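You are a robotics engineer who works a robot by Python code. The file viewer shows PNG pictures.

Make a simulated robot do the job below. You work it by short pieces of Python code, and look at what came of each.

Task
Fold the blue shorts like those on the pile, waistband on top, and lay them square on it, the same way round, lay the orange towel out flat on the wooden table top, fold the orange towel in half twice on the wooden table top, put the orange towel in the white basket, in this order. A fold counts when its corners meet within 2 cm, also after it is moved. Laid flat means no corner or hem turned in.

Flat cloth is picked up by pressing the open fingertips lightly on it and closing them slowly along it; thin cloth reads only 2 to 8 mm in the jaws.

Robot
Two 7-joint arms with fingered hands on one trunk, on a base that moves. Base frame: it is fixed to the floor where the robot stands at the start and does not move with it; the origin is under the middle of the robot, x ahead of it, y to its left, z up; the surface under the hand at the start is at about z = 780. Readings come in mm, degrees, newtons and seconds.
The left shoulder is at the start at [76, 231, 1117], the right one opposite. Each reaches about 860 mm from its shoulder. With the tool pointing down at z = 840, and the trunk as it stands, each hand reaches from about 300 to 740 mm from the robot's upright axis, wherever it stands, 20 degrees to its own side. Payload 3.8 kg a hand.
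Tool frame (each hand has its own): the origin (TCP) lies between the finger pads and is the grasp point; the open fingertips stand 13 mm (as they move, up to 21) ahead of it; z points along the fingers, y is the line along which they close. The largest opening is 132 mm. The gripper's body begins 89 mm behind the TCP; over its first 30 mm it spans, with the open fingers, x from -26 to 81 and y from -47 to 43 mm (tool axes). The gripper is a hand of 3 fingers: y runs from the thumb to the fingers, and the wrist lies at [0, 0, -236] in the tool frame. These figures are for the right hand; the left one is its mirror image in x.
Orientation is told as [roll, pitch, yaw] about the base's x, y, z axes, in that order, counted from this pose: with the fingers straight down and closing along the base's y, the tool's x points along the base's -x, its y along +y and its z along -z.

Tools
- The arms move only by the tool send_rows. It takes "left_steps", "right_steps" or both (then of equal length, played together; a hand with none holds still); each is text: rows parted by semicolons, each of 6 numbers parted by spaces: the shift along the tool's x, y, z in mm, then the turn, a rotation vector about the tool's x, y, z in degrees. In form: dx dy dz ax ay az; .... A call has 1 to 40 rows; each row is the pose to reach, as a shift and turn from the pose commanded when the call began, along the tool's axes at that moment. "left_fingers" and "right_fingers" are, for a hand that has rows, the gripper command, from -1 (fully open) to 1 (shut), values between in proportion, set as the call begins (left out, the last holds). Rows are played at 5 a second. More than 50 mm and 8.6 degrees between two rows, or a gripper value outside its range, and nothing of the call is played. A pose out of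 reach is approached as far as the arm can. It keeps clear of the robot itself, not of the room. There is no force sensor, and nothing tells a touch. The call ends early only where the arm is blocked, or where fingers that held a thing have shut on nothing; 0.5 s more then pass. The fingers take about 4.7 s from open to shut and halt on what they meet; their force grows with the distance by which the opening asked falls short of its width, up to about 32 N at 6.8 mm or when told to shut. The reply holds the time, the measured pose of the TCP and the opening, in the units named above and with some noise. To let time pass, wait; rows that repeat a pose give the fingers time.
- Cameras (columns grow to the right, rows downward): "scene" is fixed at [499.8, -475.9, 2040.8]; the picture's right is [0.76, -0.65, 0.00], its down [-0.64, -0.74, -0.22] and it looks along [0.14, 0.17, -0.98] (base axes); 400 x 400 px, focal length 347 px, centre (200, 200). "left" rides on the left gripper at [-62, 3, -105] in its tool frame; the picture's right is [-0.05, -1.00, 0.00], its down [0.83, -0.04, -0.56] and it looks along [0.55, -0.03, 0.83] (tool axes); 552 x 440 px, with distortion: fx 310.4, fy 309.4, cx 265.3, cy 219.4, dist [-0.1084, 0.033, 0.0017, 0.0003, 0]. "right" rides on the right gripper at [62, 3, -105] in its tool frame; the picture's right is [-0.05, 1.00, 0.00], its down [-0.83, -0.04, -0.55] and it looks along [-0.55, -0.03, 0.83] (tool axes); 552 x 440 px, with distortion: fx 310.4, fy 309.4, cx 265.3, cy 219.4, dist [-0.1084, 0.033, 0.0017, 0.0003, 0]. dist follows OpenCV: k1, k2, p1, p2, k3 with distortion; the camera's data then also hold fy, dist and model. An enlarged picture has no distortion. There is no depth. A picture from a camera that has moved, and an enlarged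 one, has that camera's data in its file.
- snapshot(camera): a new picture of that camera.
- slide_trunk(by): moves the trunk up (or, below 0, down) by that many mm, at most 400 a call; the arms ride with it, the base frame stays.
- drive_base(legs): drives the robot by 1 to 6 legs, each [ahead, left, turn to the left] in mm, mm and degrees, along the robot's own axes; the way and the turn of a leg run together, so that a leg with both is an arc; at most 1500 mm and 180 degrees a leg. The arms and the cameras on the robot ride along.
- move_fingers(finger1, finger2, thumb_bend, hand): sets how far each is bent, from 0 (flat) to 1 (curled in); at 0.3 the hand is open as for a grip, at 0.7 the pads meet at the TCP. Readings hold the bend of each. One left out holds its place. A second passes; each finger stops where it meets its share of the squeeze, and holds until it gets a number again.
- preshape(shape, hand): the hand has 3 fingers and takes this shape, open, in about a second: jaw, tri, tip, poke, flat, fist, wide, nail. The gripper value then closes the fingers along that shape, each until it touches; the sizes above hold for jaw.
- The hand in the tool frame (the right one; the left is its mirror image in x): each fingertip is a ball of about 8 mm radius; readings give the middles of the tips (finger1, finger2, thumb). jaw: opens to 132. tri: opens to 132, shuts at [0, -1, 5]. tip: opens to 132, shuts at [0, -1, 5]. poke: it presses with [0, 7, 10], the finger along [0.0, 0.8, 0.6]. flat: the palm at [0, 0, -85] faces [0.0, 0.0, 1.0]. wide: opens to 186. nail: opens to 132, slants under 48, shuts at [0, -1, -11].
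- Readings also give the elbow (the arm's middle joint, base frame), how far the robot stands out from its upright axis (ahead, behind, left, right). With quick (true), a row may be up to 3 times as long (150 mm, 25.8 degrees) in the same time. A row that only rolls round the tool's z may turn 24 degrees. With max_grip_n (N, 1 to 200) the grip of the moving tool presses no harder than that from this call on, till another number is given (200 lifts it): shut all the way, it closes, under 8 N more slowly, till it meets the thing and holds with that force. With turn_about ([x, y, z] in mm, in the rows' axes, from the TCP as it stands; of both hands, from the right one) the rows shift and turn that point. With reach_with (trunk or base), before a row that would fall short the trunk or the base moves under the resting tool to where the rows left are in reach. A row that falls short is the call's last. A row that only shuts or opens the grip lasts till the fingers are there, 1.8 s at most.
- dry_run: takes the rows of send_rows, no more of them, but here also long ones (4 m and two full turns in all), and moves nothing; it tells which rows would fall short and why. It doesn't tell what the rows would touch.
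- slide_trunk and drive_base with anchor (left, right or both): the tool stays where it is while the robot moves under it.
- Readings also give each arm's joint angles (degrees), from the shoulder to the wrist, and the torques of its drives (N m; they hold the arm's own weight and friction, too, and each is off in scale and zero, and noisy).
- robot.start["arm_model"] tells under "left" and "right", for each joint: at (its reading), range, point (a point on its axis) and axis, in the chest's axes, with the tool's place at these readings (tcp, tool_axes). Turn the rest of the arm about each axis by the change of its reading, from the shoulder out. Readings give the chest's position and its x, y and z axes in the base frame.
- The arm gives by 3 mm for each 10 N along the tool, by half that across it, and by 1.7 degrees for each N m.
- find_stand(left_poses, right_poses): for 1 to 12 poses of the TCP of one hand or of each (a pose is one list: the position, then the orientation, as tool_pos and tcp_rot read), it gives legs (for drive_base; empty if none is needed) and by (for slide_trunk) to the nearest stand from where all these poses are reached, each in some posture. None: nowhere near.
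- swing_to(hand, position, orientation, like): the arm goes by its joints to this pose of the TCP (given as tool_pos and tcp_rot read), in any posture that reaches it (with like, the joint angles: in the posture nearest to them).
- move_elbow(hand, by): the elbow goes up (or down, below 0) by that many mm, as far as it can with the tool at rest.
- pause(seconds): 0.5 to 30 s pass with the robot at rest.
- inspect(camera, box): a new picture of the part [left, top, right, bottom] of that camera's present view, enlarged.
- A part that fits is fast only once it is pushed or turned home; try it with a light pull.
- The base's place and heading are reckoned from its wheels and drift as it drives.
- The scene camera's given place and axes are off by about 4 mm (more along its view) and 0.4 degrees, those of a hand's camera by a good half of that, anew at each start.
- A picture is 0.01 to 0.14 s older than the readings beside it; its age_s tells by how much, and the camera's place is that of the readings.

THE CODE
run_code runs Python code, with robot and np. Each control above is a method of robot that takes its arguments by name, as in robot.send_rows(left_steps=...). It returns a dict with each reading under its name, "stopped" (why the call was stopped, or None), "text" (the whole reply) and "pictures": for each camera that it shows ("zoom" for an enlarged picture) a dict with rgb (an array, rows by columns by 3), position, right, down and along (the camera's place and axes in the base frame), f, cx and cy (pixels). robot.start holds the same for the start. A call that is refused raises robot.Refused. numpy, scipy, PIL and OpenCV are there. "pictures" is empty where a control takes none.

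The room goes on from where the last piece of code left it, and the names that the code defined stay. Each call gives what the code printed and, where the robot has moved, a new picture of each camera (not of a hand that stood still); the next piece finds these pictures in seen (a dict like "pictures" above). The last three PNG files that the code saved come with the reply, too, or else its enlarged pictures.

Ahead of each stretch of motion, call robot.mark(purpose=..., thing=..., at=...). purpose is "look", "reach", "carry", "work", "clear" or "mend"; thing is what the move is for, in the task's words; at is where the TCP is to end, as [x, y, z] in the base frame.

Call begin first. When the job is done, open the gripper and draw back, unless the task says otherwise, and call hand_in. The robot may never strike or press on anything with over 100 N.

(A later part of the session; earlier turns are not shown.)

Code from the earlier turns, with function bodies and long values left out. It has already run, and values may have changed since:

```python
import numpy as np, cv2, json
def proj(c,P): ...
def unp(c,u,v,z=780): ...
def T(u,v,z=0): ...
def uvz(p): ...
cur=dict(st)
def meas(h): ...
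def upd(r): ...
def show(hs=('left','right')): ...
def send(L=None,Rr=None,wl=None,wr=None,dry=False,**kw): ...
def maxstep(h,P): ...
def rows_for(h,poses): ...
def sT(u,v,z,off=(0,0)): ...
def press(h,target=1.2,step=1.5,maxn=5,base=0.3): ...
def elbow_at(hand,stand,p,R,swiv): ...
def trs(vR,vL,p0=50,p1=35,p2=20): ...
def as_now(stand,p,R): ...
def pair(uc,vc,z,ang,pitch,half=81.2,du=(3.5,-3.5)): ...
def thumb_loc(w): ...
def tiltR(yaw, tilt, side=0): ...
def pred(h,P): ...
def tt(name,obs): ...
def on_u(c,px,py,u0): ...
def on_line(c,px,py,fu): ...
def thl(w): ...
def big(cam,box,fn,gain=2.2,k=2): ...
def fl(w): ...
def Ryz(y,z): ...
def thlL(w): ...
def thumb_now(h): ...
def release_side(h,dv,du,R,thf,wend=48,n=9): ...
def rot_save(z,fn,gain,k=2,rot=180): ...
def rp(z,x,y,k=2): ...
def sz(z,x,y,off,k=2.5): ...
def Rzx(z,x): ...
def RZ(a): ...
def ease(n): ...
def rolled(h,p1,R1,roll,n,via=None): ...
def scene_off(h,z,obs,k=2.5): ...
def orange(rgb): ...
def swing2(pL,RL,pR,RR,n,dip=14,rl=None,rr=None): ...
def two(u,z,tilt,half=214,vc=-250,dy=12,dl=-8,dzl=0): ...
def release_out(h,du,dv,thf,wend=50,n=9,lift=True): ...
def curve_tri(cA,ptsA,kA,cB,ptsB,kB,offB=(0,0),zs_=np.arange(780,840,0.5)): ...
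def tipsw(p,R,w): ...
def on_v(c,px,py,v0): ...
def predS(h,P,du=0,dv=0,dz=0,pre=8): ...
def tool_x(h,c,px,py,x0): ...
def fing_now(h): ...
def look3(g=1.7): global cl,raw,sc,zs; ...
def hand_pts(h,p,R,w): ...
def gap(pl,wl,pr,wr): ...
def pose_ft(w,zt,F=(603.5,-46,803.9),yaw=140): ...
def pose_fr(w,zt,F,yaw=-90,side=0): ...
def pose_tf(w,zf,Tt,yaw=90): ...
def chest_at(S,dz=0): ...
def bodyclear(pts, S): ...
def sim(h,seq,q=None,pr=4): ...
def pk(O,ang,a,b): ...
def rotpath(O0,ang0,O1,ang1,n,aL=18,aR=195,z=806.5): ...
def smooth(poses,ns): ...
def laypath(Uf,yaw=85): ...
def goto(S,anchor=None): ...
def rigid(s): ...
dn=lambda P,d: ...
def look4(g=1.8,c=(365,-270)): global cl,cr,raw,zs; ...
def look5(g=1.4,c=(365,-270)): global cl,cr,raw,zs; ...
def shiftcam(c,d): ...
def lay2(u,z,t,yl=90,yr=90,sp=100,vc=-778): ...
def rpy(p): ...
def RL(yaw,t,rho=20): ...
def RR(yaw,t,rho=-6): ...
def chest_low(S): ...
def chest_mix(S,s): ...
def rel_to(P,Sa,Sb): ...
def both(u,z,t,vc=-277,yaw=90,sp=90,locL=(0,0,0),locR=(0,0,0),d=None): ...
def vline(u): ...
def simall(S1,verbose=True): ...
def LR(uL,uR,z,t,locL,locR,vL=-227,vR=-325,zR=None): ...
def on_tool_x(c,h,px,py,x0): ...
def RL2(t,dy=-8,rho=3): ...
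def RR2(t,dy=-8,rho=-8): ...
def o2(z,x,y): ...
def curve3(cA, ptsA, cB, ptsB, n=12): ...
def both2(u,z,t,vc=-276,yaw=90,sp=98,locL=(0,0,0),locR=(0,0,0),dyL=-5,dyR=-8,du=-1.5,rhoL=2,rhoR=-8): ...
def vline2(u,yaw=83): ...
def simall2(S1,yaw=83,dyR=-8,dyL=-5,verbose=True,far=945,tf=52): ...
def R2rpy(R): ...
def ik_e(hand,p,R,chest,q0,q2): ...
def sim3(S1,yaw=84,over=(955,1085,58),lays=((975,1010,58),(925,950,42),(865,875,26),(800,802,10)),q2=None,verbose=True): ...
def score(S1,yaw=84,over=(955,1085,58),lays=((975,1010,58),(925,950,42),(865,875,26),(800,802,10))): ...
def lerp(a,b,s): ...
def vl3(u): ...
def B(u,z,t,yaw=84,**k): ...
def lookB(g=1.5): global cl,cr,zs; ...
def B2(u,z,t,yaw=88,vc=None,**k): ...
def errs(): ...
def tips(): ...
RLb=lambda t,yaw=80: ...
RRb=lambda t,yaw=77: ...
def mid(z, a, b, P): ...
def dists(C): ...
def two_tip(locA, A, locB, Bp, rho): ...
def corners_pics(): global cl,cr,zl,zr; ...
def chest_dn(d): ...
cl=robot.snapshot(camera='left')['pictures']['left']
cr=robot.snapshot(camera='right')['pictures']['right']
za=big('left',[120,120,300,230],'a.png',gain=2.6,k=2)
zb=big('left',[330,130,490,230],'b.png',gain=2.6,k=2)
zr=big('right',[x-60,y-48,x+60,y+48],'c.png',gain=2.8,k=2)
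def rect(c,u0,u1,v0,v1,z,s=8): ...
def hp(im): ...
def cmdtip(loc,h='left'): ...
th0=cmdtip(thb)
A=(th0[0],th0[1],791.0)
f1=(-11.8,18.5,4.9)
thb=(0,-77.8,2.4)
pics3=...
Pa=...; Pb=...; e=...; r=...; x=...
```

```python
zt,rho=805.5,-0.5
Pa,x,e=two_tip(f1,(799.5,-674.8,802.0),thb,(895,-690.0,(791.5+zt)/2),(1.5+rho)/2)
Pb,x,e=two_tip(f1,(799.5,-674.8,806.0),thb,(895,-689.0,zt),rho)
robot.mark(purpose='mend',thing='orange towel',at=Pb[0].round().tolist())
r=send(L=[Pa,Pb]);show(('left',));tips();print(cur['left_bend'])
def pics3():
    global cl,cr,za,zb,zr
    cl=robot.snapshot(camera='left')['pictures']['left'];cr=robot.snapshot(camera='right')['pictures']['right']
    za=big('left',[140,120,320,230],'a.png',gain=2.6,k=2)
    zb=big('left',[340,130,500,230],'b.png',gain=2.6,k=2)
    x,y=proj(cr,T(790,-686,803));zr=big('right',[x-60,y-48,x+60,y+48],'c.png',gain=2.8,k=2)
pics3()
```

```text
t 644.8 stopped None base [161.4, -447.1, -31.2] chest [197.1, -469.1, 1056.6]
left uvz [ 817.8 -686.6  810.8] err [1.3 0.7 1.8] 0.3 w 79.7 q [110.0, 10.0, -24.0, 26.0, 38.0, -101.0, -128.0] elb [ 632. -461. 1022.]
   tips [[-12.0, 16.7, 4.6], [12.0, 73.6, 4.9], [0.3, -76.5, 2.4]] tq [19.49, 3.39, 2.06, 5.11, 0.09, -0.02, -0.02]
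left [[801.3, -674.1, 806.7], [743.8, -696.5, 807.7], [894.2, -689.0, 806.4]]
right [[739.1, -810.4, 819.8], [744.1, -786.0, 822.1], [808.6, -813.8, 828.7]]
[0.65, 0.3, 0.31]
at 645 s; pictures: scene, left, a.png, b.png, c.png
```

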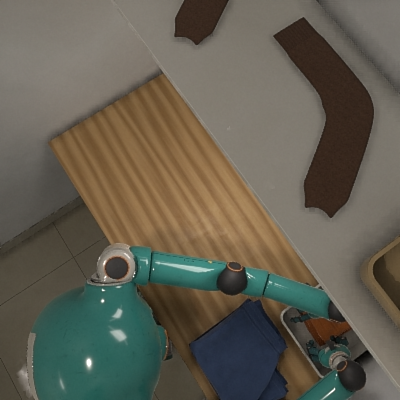

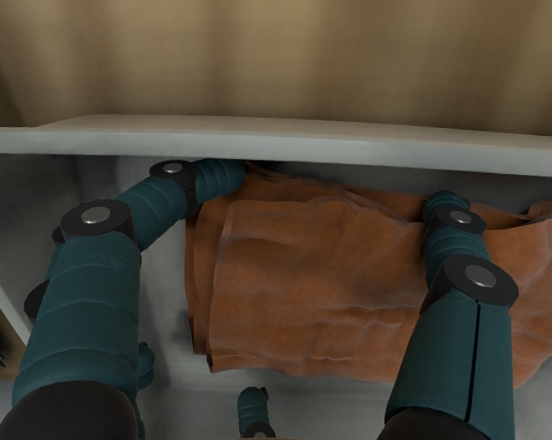

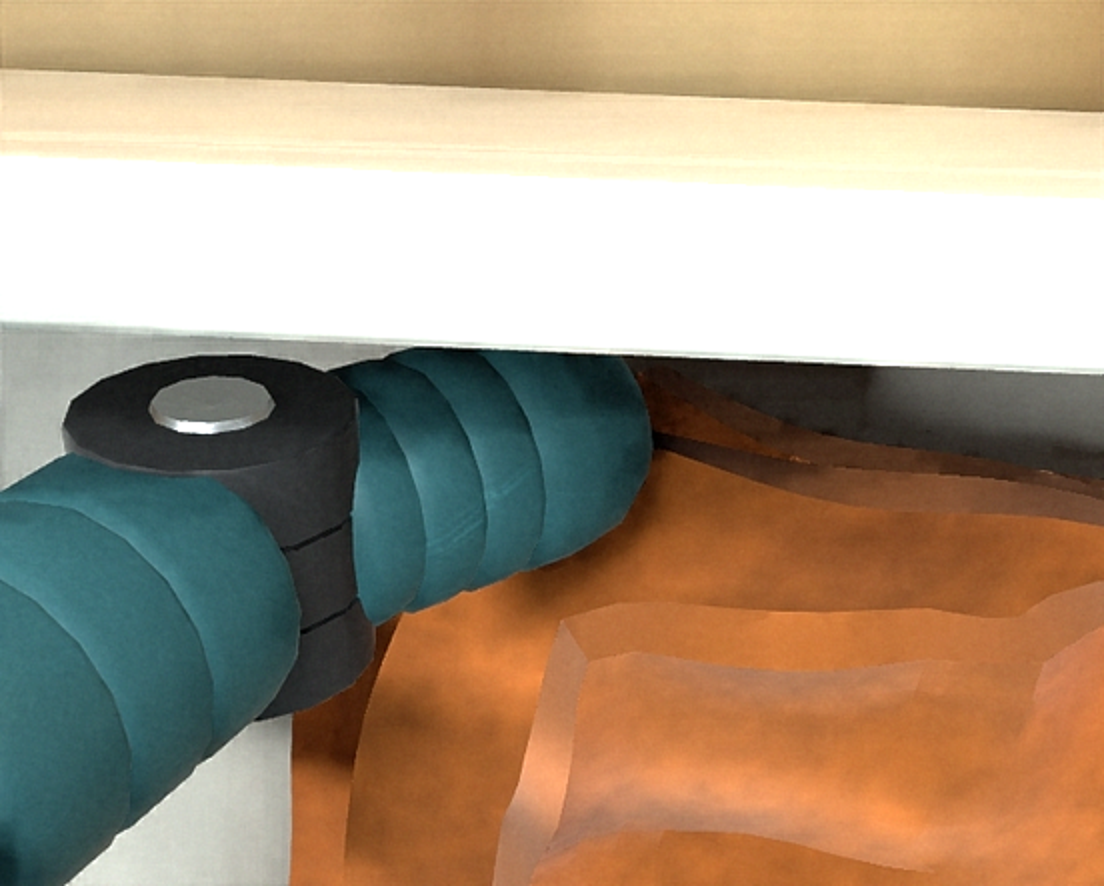

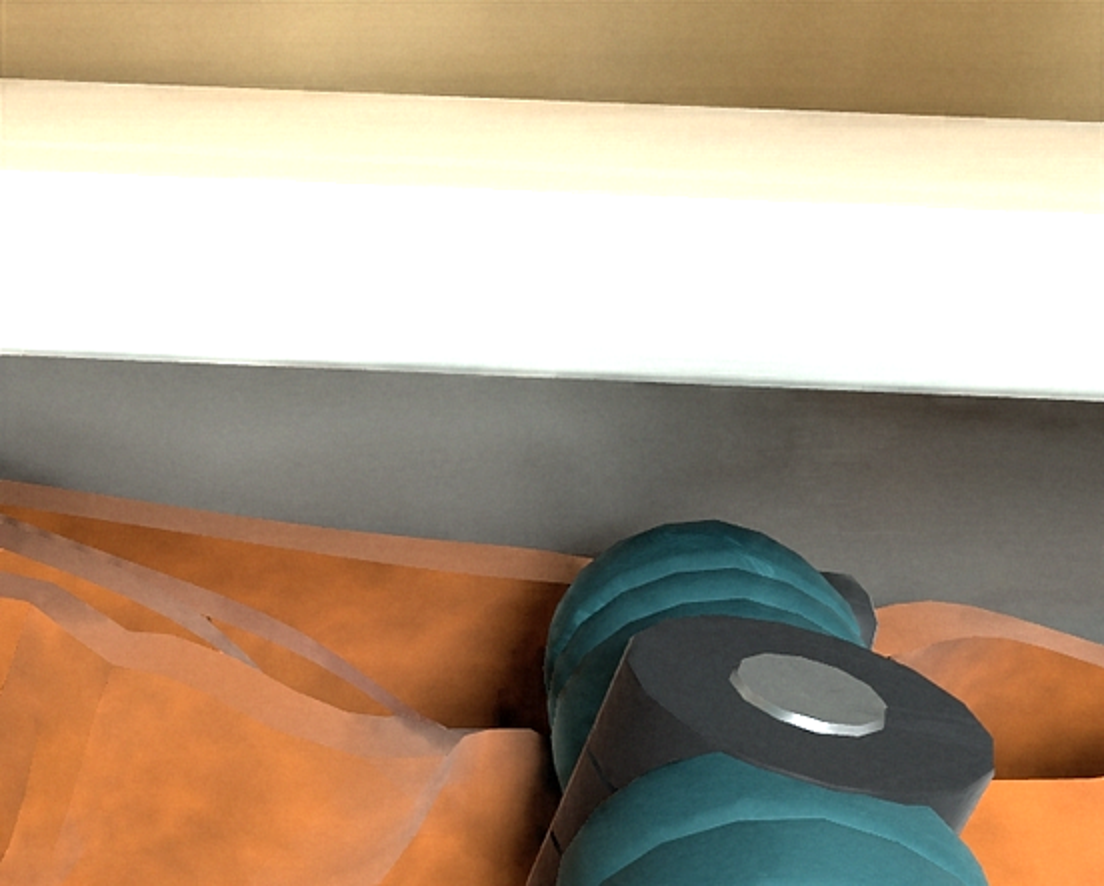

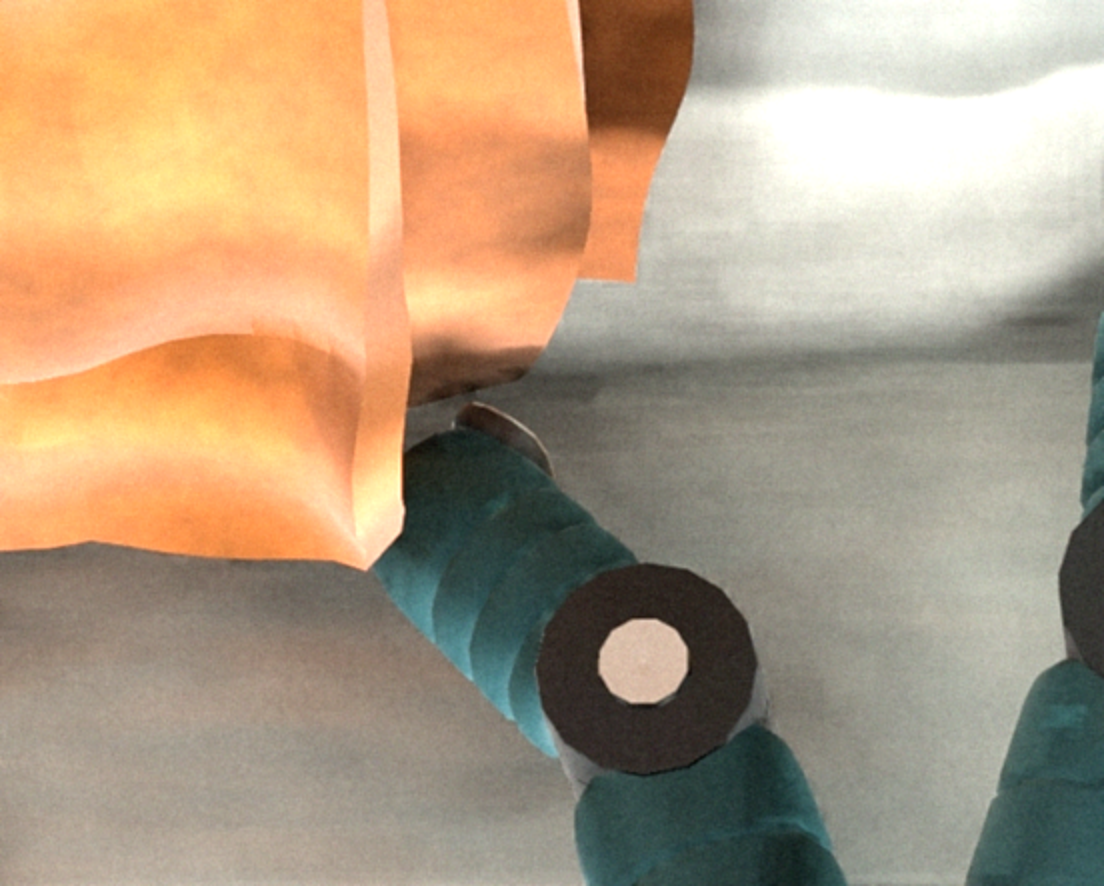

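```python
tt('L4',[o2(za,563,622),o2(zr,367,570)])
for z in (782,784,786): print('L1',z,uvz(unp(zr,635/2,282/2,z)).round(1))
for z in (788,791,794,797): print('L3',z,uvz(unp(zr,522/2,380/2,z)).round(1),uvz(unp(zr,410/2,407/2,z)).round(1))
for z in (788,790,792,795):print('L2 edge top',z,[uvz(unp(za,x/2,y/2,z)).round(1).tolist() for x,y in [(640,372),(700,410),(760,445),(820,466)]])
for z in (794,797,800):print('L3 edge top',z,[uvz(unp(za,x/2,y/2,z)).round(1).tolist() for x,y in [(655,445),(740,476),(820,500),(920,515)]])
for z in (786.5,):print('L1 edge top',z,[uvz(unp(zb,x/2,y/2,z)).round(1).tolist() for x,y in [(10,510),(200,540),(400,570),(570,582)]])
for z in (792,796,800):print('L2 edge top b',z,[uvz(unp(zb,x/2,y/2,z)).round(1).tolist() for x,y in [(10,548),(200,612),(380,712)]])
print(uvz(cl['position']))
z2=big('left',[215,145,285,190],'a.png',gain=5,k=2)
```

```text
L4 [ 804.1 -685.7  813.2] [0.2 0.2]
L1 782 [ 784.9 -676.5  782. ]
L1 784 [ 784.3 -679.3  784. ]
L1 786 [ 783.7 -682.2  786. ]
L3 788 [ 795.8 -671.9  788. ] [ 806.7 -669.   788. ]
L3 791 [ 794.7 -676.5  791. ] [ 805.3 -673.6  791. ]
L3 794 [ 793.5 -681.   794. ] [ 803.9 -678.2  794. ]
L3 797 [ 792.4 -685.6  797. ] [ 802.6 -682.9  797. ]
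L2 edge top 788 [[806.8, -679.0, 788.0], [811.2, -681.8, 788.0], [815.7, -684.5, 788.0], [820.2, -686.0, 788.0]]
L2 edge top 790 [[806.9, -678.1, 790.0], [811.3, -680.9, 790.0], [815.7, -683.6, 790.0], [820.2, -685.1, 790.0]]
L2 edge top 792 [[807.1, -677.3, 792.0], [811.4, -680.0, 792.0], [815.8, -682.6, 792.0], [820.2, -684.1, 792.0]]
L2 edge top 795 [[807.4, -676.0, 795.0], [811.6, -678.7, 795.0], [815.8, -681.2, 795.0], [820.1, -682.7, 795.0]]
L3 edge top 794 [[808.3, -682.0, 794.0], [814.4, -684.2, 794.0], [820.3, -685.9, 794.0], [827.6, -686.8, 794.0]]
L3 edge top 797 [[808.6, -680.6, 797.0], [814.5, -682.7, 797.0], [820.2, -684.4, 797.0], [827.4, -685.3, 797.0]]
L3 edge top 800 [[808.8, -679.2, 800.0], [814.6, -681.3, 800.0], [820.2, -682.9, 800.0], [827.1, -683.8, 800.0]]
L1 edge top 786.5 [[852.2, -690.8, 786.5], [866.6, -692.7, 786.5], [881.8, -694.7, 786.5], [894.6, -695.2, 786.5]]
L2 edge top b 792 [[851.3, -691.0, 792.0], [865.8, -695.7, 792.0], [880.9, -703.8, 792.0]]
L2 edge top b 796 [[850.2, -688.9, 796.0], [864.2, -693.5, 796.0], [878.8, -701.2, 796.0]]
L2 edge top b 800 [[849.1, -686.8, 800.0], [862.7, -691.2, 800.0], [876.8, -698.7, 800.0]]
[ 818.36680342 -625.47891656  915.6       ]
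at 645 s; pictures: a.png
```

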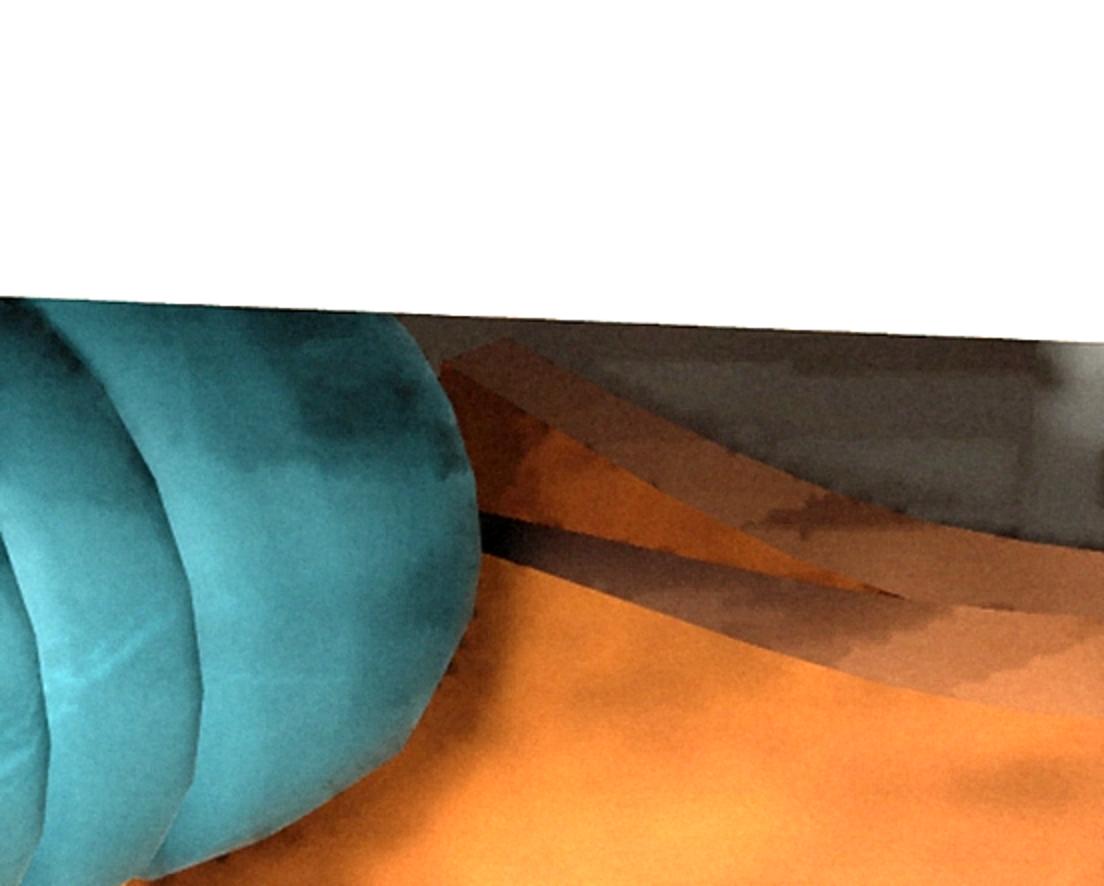

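```python
f1=(-12.0,16.7,4.6);thb=(0.3,-76.5,2.4)
Pa,x,e=two_tip(f1,(801,-672.3,804.8),thb,(894,-689.8,802.5),0.5);print(x,e)
r=robot.dry_run(left_steps=rows_for('left',[Pa]));print(r['text'].split('\n')[0][:200])
if 'every row is in reach' in r['text']:
    robot.mark(purpose='mend',thing='orange towel',at=Pa[0].round().tolist())
    r=send(L=[Pa]);tips()
    r=upd(robot.move_fingers(finger1=0.69,hand='left'));print(r['stopped']);show(('left',));tips();print(cur['left_bend'])
    pics3()
```

```text
[86.84934417 -2.82242812] [-0.61526892  0.11577645  0.01521651]
every row is in reach
left [[800.5, -672.5, 805.6], [742.4, -693.2, 808.3], [894.4, -690.7, 803.4]]
right [[739.1, -810.6, 819.7], [744.1, -786.2, 822.0], [808.6, -814.0, 828.6]]
None
t 646.3 stopped None base [161.4, -447.2, -31.2] chest [197.1, -469.2, 1056.6]
left uvz [ 816.8 -684.9  809.3] err [0.9 0.4 1.8] 0.0 w 74.1 q [110.0, 10.0, -23.0, 26.0, 39.0, -101.0, -130.0] elb [ 634. -458. 1019.]
   tips [[-11.8, 9.7, 4.9], [12.0, 73.6, 4.9], [-0.8, -79.5, 3.1]] tq [19.58, 3.16, 1.55, 5.53, 0.03, 0.0, 0.07]
left [[807.5, -672.7, 804.8], [742.5, -692.9, 808.1], [896.0, -688.5, 802.3]]
right [[739.1, -810.5, 819.6], [744.1, -786.1, 821.9], [808.6, -813.9, 828.5]]
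[0.69, 0.3, 0.29]
at 646 s; pictures: scene, left, a.png, b.png, c.png
```

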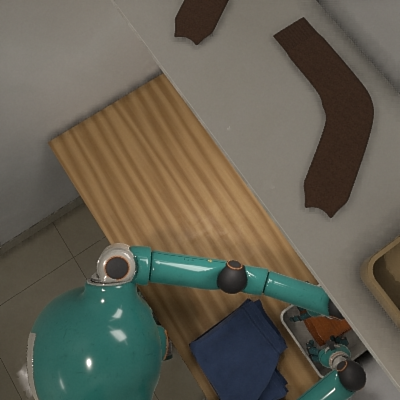

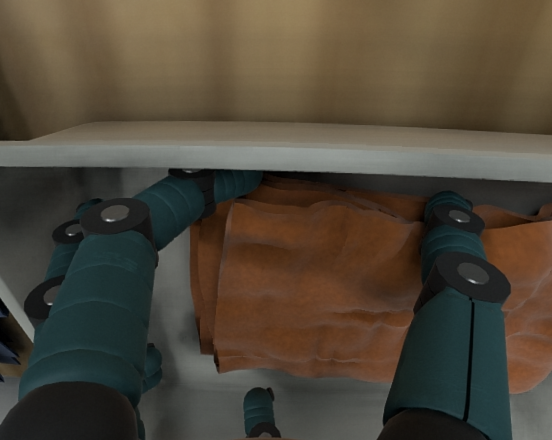

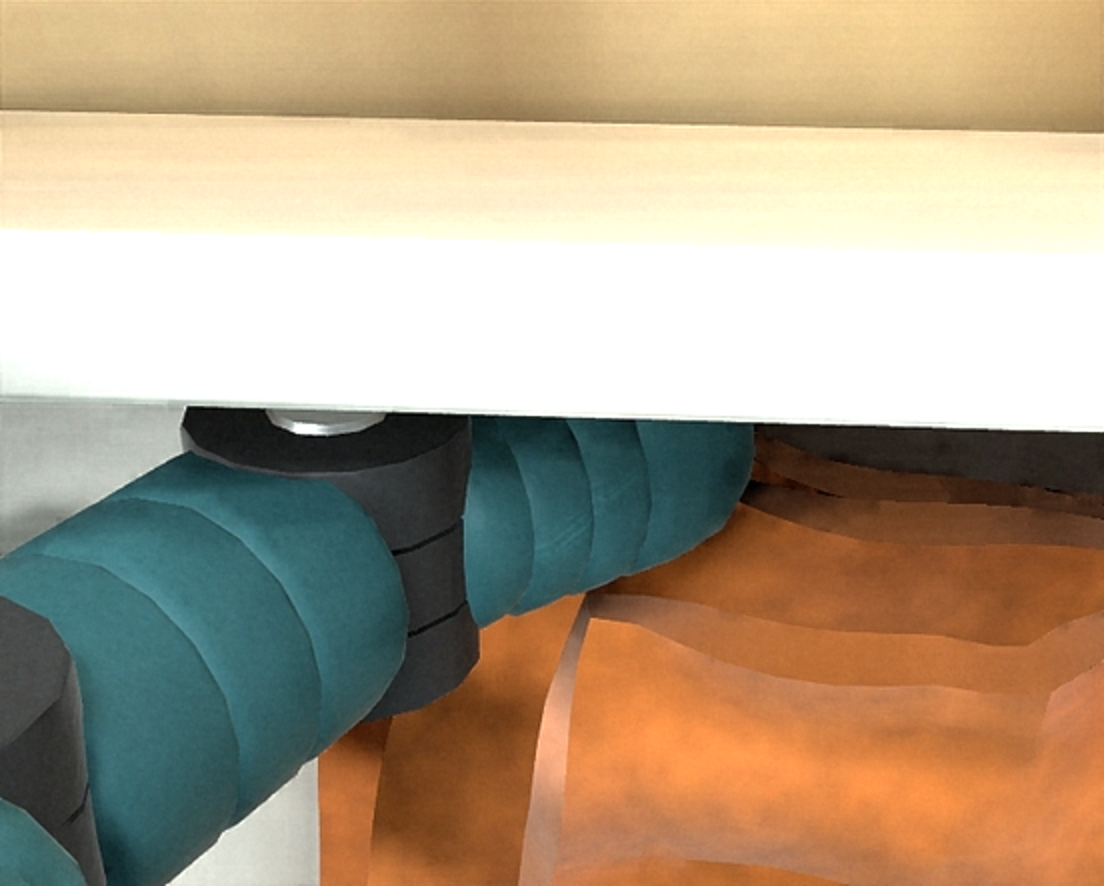

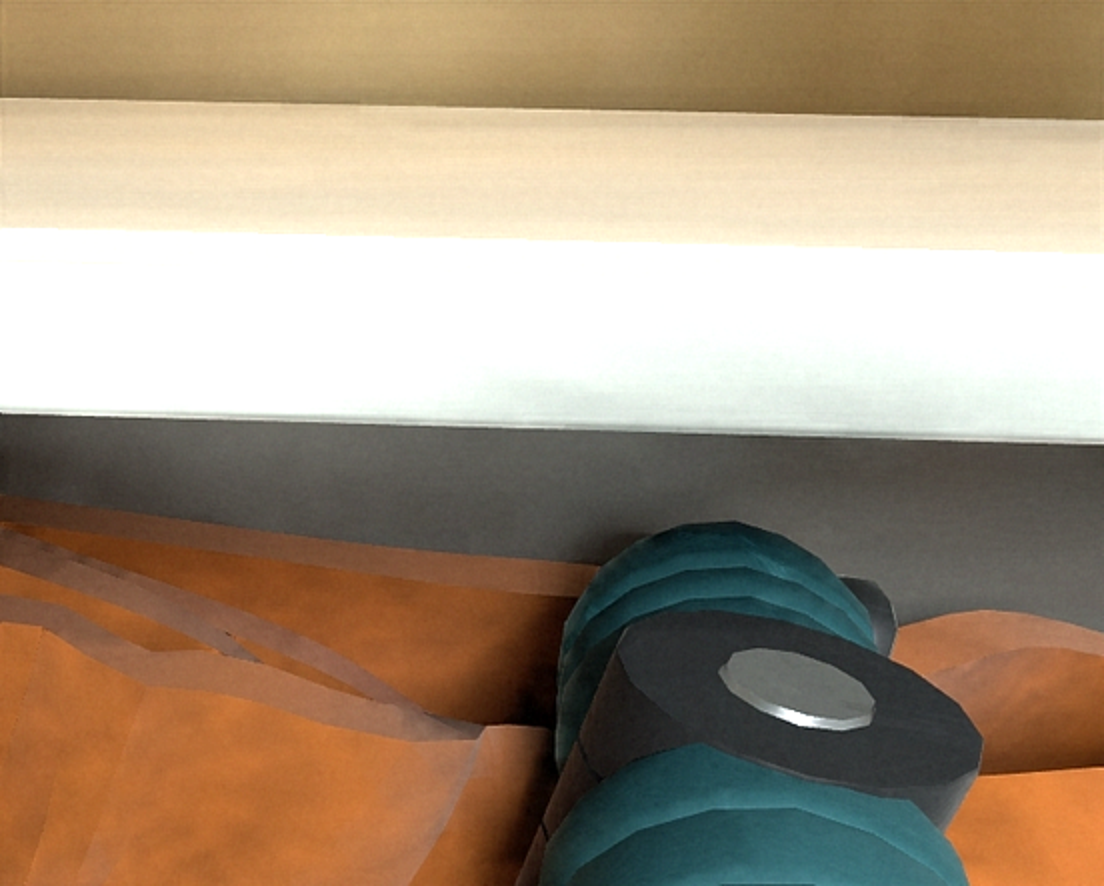

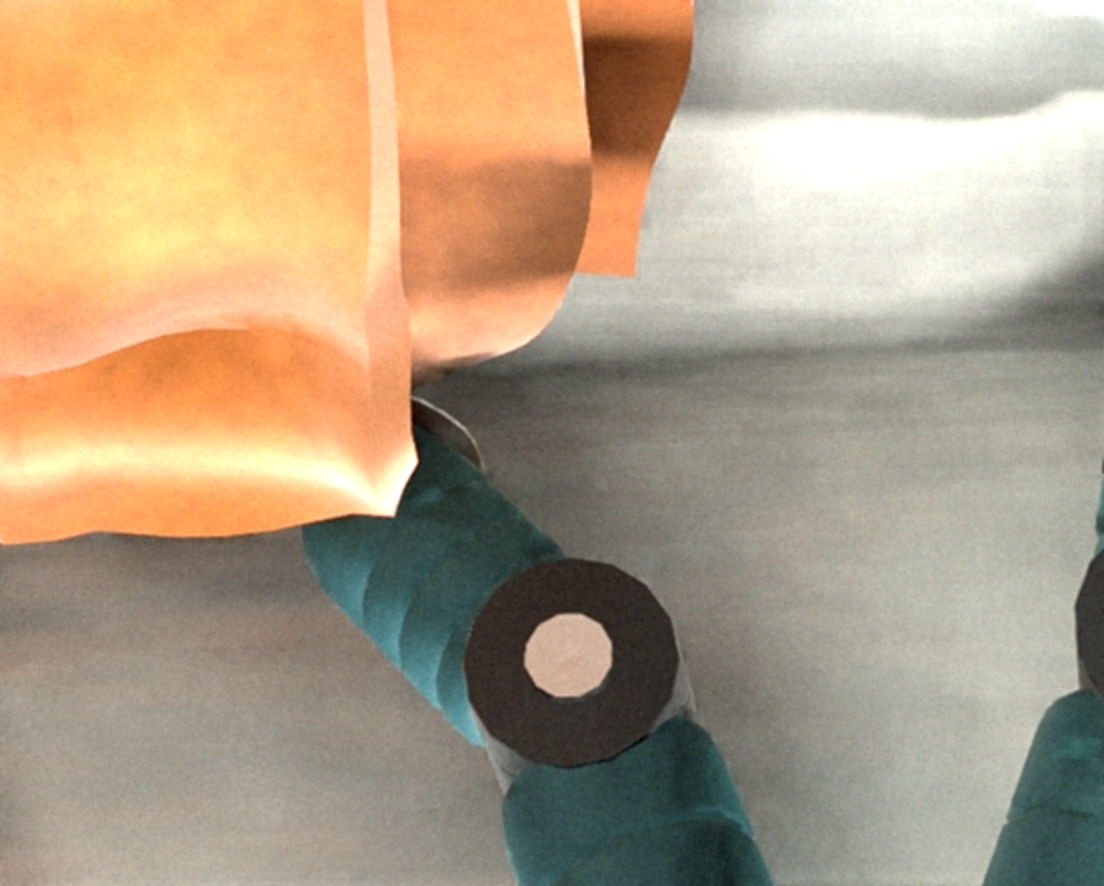

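```python
f1=(-11.8,9.7,4.9);thb=(0,-79.0,2.8)
print(cmdtip(f1),cmdtip(thb))
Pa,x,e=two_tip(f1,(808,-672.3,801.5),thb,(896,-690.5,800.5),0.5);print(x,e)
Pb,x,e=two_tip(f1,(808,-672.3,798.5),thb,(896,-691.5,798.0),0.5);print(x,e)
Pc,x,e=two_tip(f1,(808.2,-675.3,799.3),thb,(896,-692.2,798.0),0.5);print(x,e)
Pd,x,e=two_tip(f1,(808.4,-678.4,800.3),thb,(896,-692.5,798.0),0.5);print(x,e)
r=robot.dry_run(left_steps=rows_for('left',[Pa,Pb,Pc,Pd]));print(r['text'].split('\n')[0][:200])
if 'every row is in reach' in r['text']:
    robot.mark(purpose='mend',thing='orange towel',at=Pd[0].round().tolist())
    r=send(L=[Pa,Pb,Pb,Pc,Pd]);show(('left',));tips()
    pics3()
```

```text
[ 807.95514137 -672.8857615   804.15743331] [ 895.87442569 -689.52432151  801.9900003 ]
[85.87890377 -2.06583132] [-0.35429358  0.07327436  0.00402629]
[85.25559732 -1.74351679] [-0.55248751  0.12054277  0.00313923]
[86.6690917  -2.26297076] [ 0.08341064 -0.01605516 -0.00123503]
[88.42221284 -2.92059486] [ 0.73901625 -0.11895123 -0.01940388]
every row is in reach
t 648.0 stopped None base [161.4, -447.2, -31.2] chest [197.1, -469.2, 1056.6]
left uvz [ 817.5 -690.9  805. ] err [ 0.8 -0.3  1.4] 0.3 w 73.9 q [112.0, 9.0, -23.0, 19.0, 39.0, -98.0, -130.0] elb [ 627. -468. 1032.]
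   tips [[-11.8, 9.7, 4.9], [12.0, 73.6, 4.9], [-0.8, -79.5, 3.1]] tq [19.17, 3.87, 1.21, 5.77, -0.1, -0.12, 0.08]
left [[807.9, -678.9, 800.4], [743.4, -700.7, 803.7], [896.7, -692.5, 798.2]]
right [[739.1, -810.5, 819.6], [744.1, -786.1, 821.9], [808.6, -813.9, 828.5]]
at 648 s; pictures: scene, left, a.png, b.png, c.png
```

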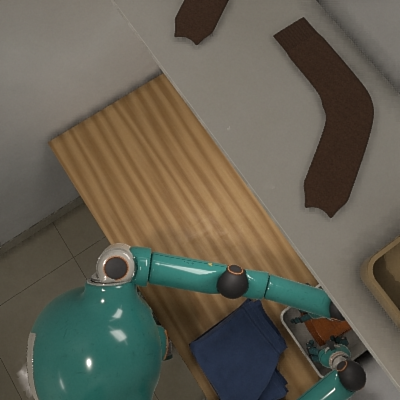

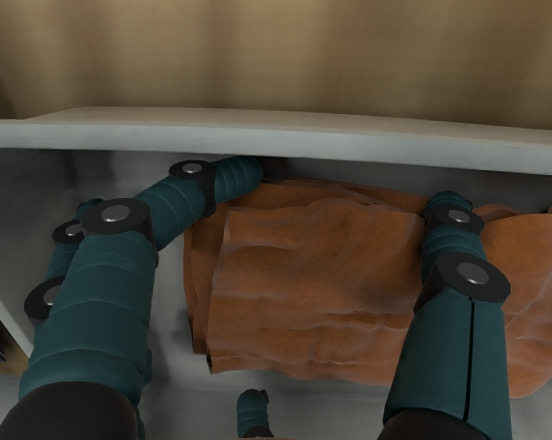

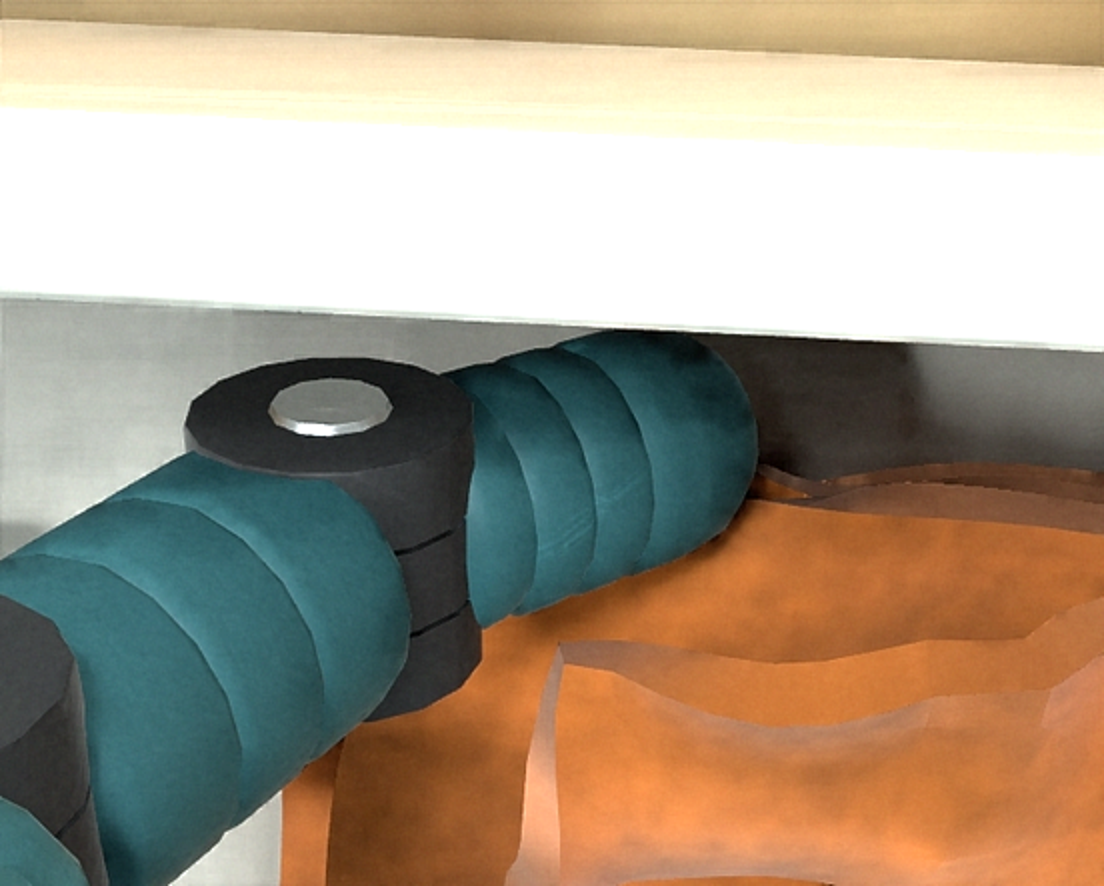

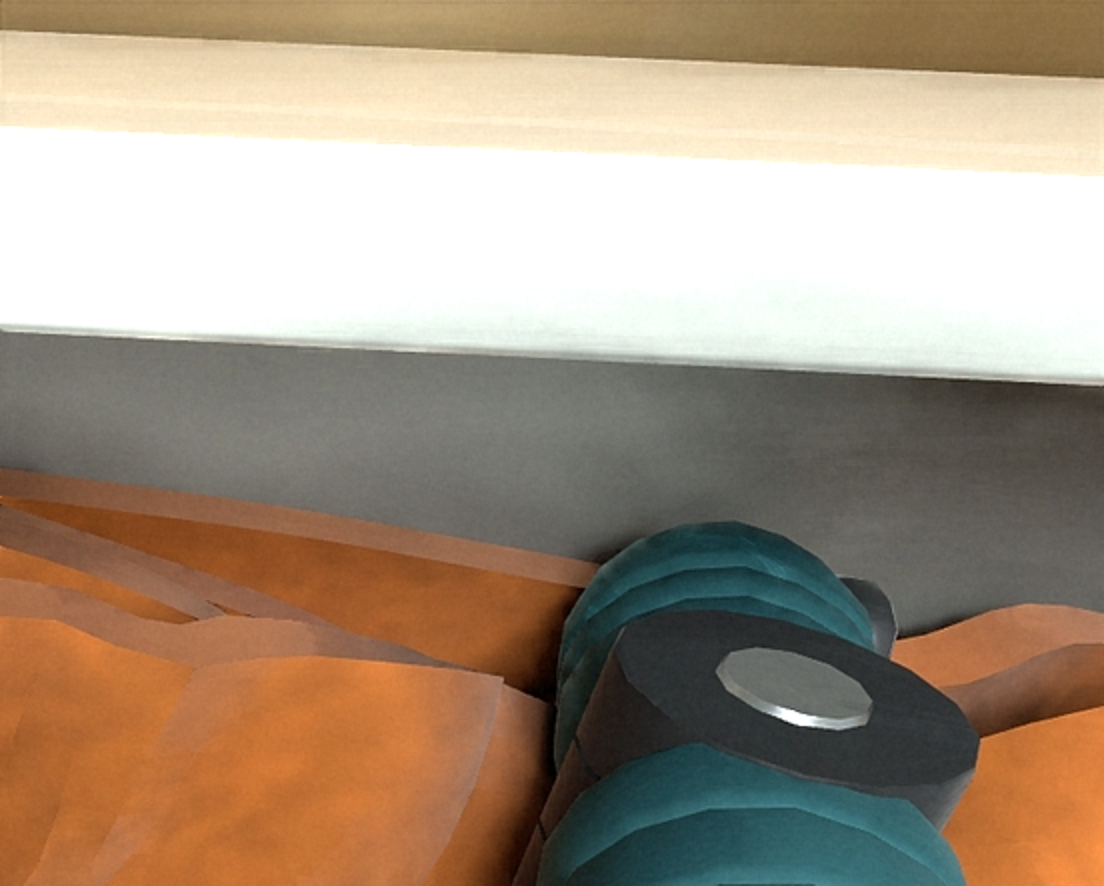

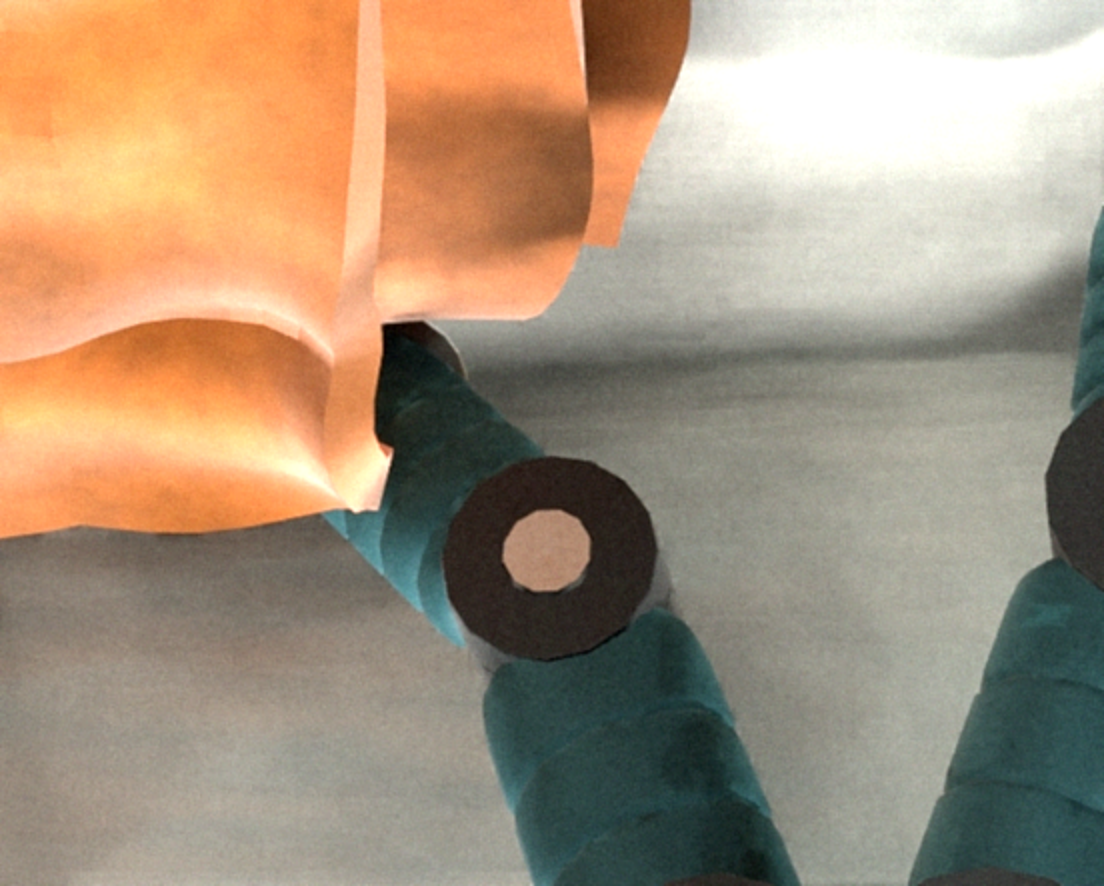

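```python
for z in (786,788,790,792):print('L2 edge top',z,[uvz(unp(za,x/2,y/2,z)).round(1).tolist() for x,y in [(757,472),(805,495)]])
for z in (792,794,797):print('L3 edge top',z,[uvz(unp(za,x/2,y/2,z)).round(1).tolist() for x,y in [(750,499),(830,510),(920,517)]])
print('L1',uvz(unp(zr,618/2,246/2,784)).round(1))
for z in (788,791,794,797): print('L3',z,uvz(unp(zr,535/2,318/2,z)).round(1),uvz(unp(zr,385/2,321/2,z)).round(1))
tt('L4',[o2(za,560,652),o2(zr,365,510)])
p,R=meas('left');print('ball px',2*np.array(proj(za,p+R@np.array(f1))), uvz(unp(za,640/2,440/2,800.4)))
z2=big('left',[235,160,305,205],'a.png',gain=5,k=2)
```

```text
L2 edge top 786 [[815.0, -689.7, 786.0], [818.6, -691.4, 786.0]]
L2 edge top 788 [[815.1, -688.7, 788.0], [818.6, -690.4, 788.0]]
L2 edge top 790 [[815.2, -687.7, 790.0], [818.7, -689.4, 790.0]]
L2 edge top 792 [[815.3, -686.7, 792.0], [818.7, -688.3, 792.0]]
L3 edge top 792 [[814.8, -688.8, 792.0], [820.5, -689.4, 792.0], [826.9, -689.7, 792.0]]
L3 edge top 794 [[814.9, -687.8, 794.0], [820.5, -688.4, 794.0], [826.7, -688.6, 794.0]]
L3 edge top 797 [[815.1, -686.2, 797.0], [820.5, -686.8, 797.0], [826.6, -687.0, 797.0]]
L1 [ 784.9 -683.8  784. ]
L3 788 [ 792.8 -680.2  788. ] [ 805.8 -681.5  788. ]
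L3 791 [ 791.7 -684.5  791. ] [ 804.4 -685.8  791. ]
L3 794 [ 790.7 -688.9  794. ] [ 803.1 -690.2  794. ]
L3 797 [ 789.6 -693.3  797. ] [ 801.7 -694.5  797. ]
L4 [ 803.7 -690.1  811.1] [0.3 0.3]
ball px [636.77146408 416.59257025] [ 808.07303618 -680.51121821  800.4       ]
at 648 s; pictures: a.png
```

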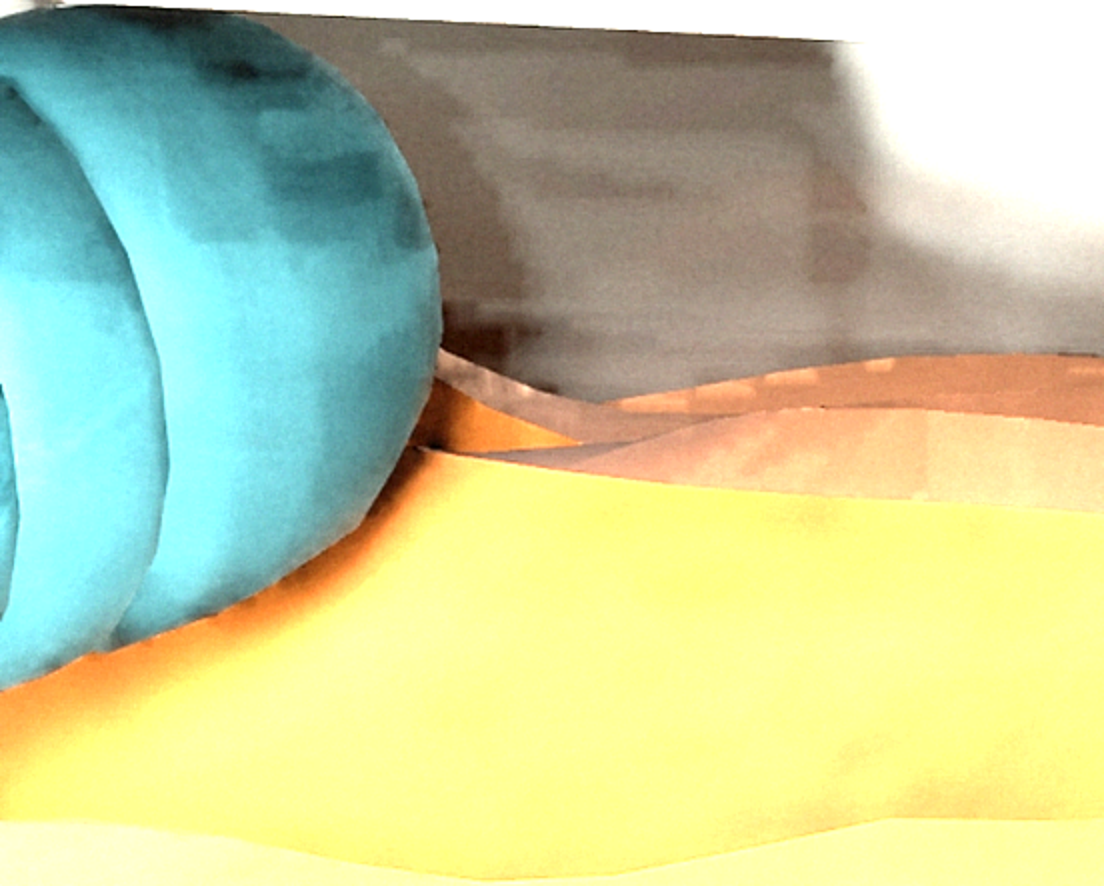

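```python
f1=(-11.8,9.7,4.9);thb=(-0.4,-79.3,3.0)
Pa,x,e=two_tip(f1,(808.4,-678.2,797.5),thb,(896.3,-692.3,794.0),0.5);print(x,e)
Pb,x,e=two_tip(f1,(808.2,-677.9,794.3),thb,(896.0,-691.9,790.8),0.5);print(x,e)
Pc,x,e=two_tip(f1,(807.8,-677.6,791.0),thb,(895.6,-691.5,788.0),0.5);print(x,e)
r=robot.dry_run(left_steps=rows_for('left',[Pa,Pb,Pc]));print(r['text'].split('\n')[0][:200])
if 'every row is in reach' in r['text']:
    robot.mark(purpose='mend',thing='orange towel',at=Pc[0].round().tolist())
    r=send(L=[Pa,Pb,Pc]);show(('left',));tips();print(cmdtip(f1),cmdtip(thb))
    pics3()
```

```text
[88.17917208 -3.55673529] [ 0.64601216 -0.10362651 -0.02572332]
[88.23260947 -3.55965552] [ 0.75904105 -0.12103163 -0.03025702]
[88.2947563  -3.23559242] [ 0.79284148 -0.12551812 -0.02709113]
every row is in reach
t 649.0 stopped None base [161.3, -447.1, -31.2] chest [196.5, -468.9, 1056.5]
left uvz [ 818.5 -691.8  799.9] err [ 2.4 -1.9  5.7] 1.1 w 74.9 q [112.0, 8.0, -23.0, 19.0, 38.0, -96.0, -131.0] elb [ 626. -469. 1031.]
   tips [[-11.8, 9.7, 4.9], [12.0, 73.6, 4.9], [0.7, -80.5, 3.4]] tq [14.57, 3.09, 1.16, 3.87, 0.09, 0.12, 0.03]
left [[809.0, -679.8, 795.2], [744.4, -701.6, 797.8], [898.7, -694.9, 793.6]]
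right [[738.6, -810.4, 819.9], [743.6, -785.9, 822.2], [808.1, -813.8, 828.8]]
[ 807.8 -677.6  791. ] [ 896.39284148 -691.62551812  787.97290887]
at 649 s; pictures: scene, left, a.png, b.png, c.png
```

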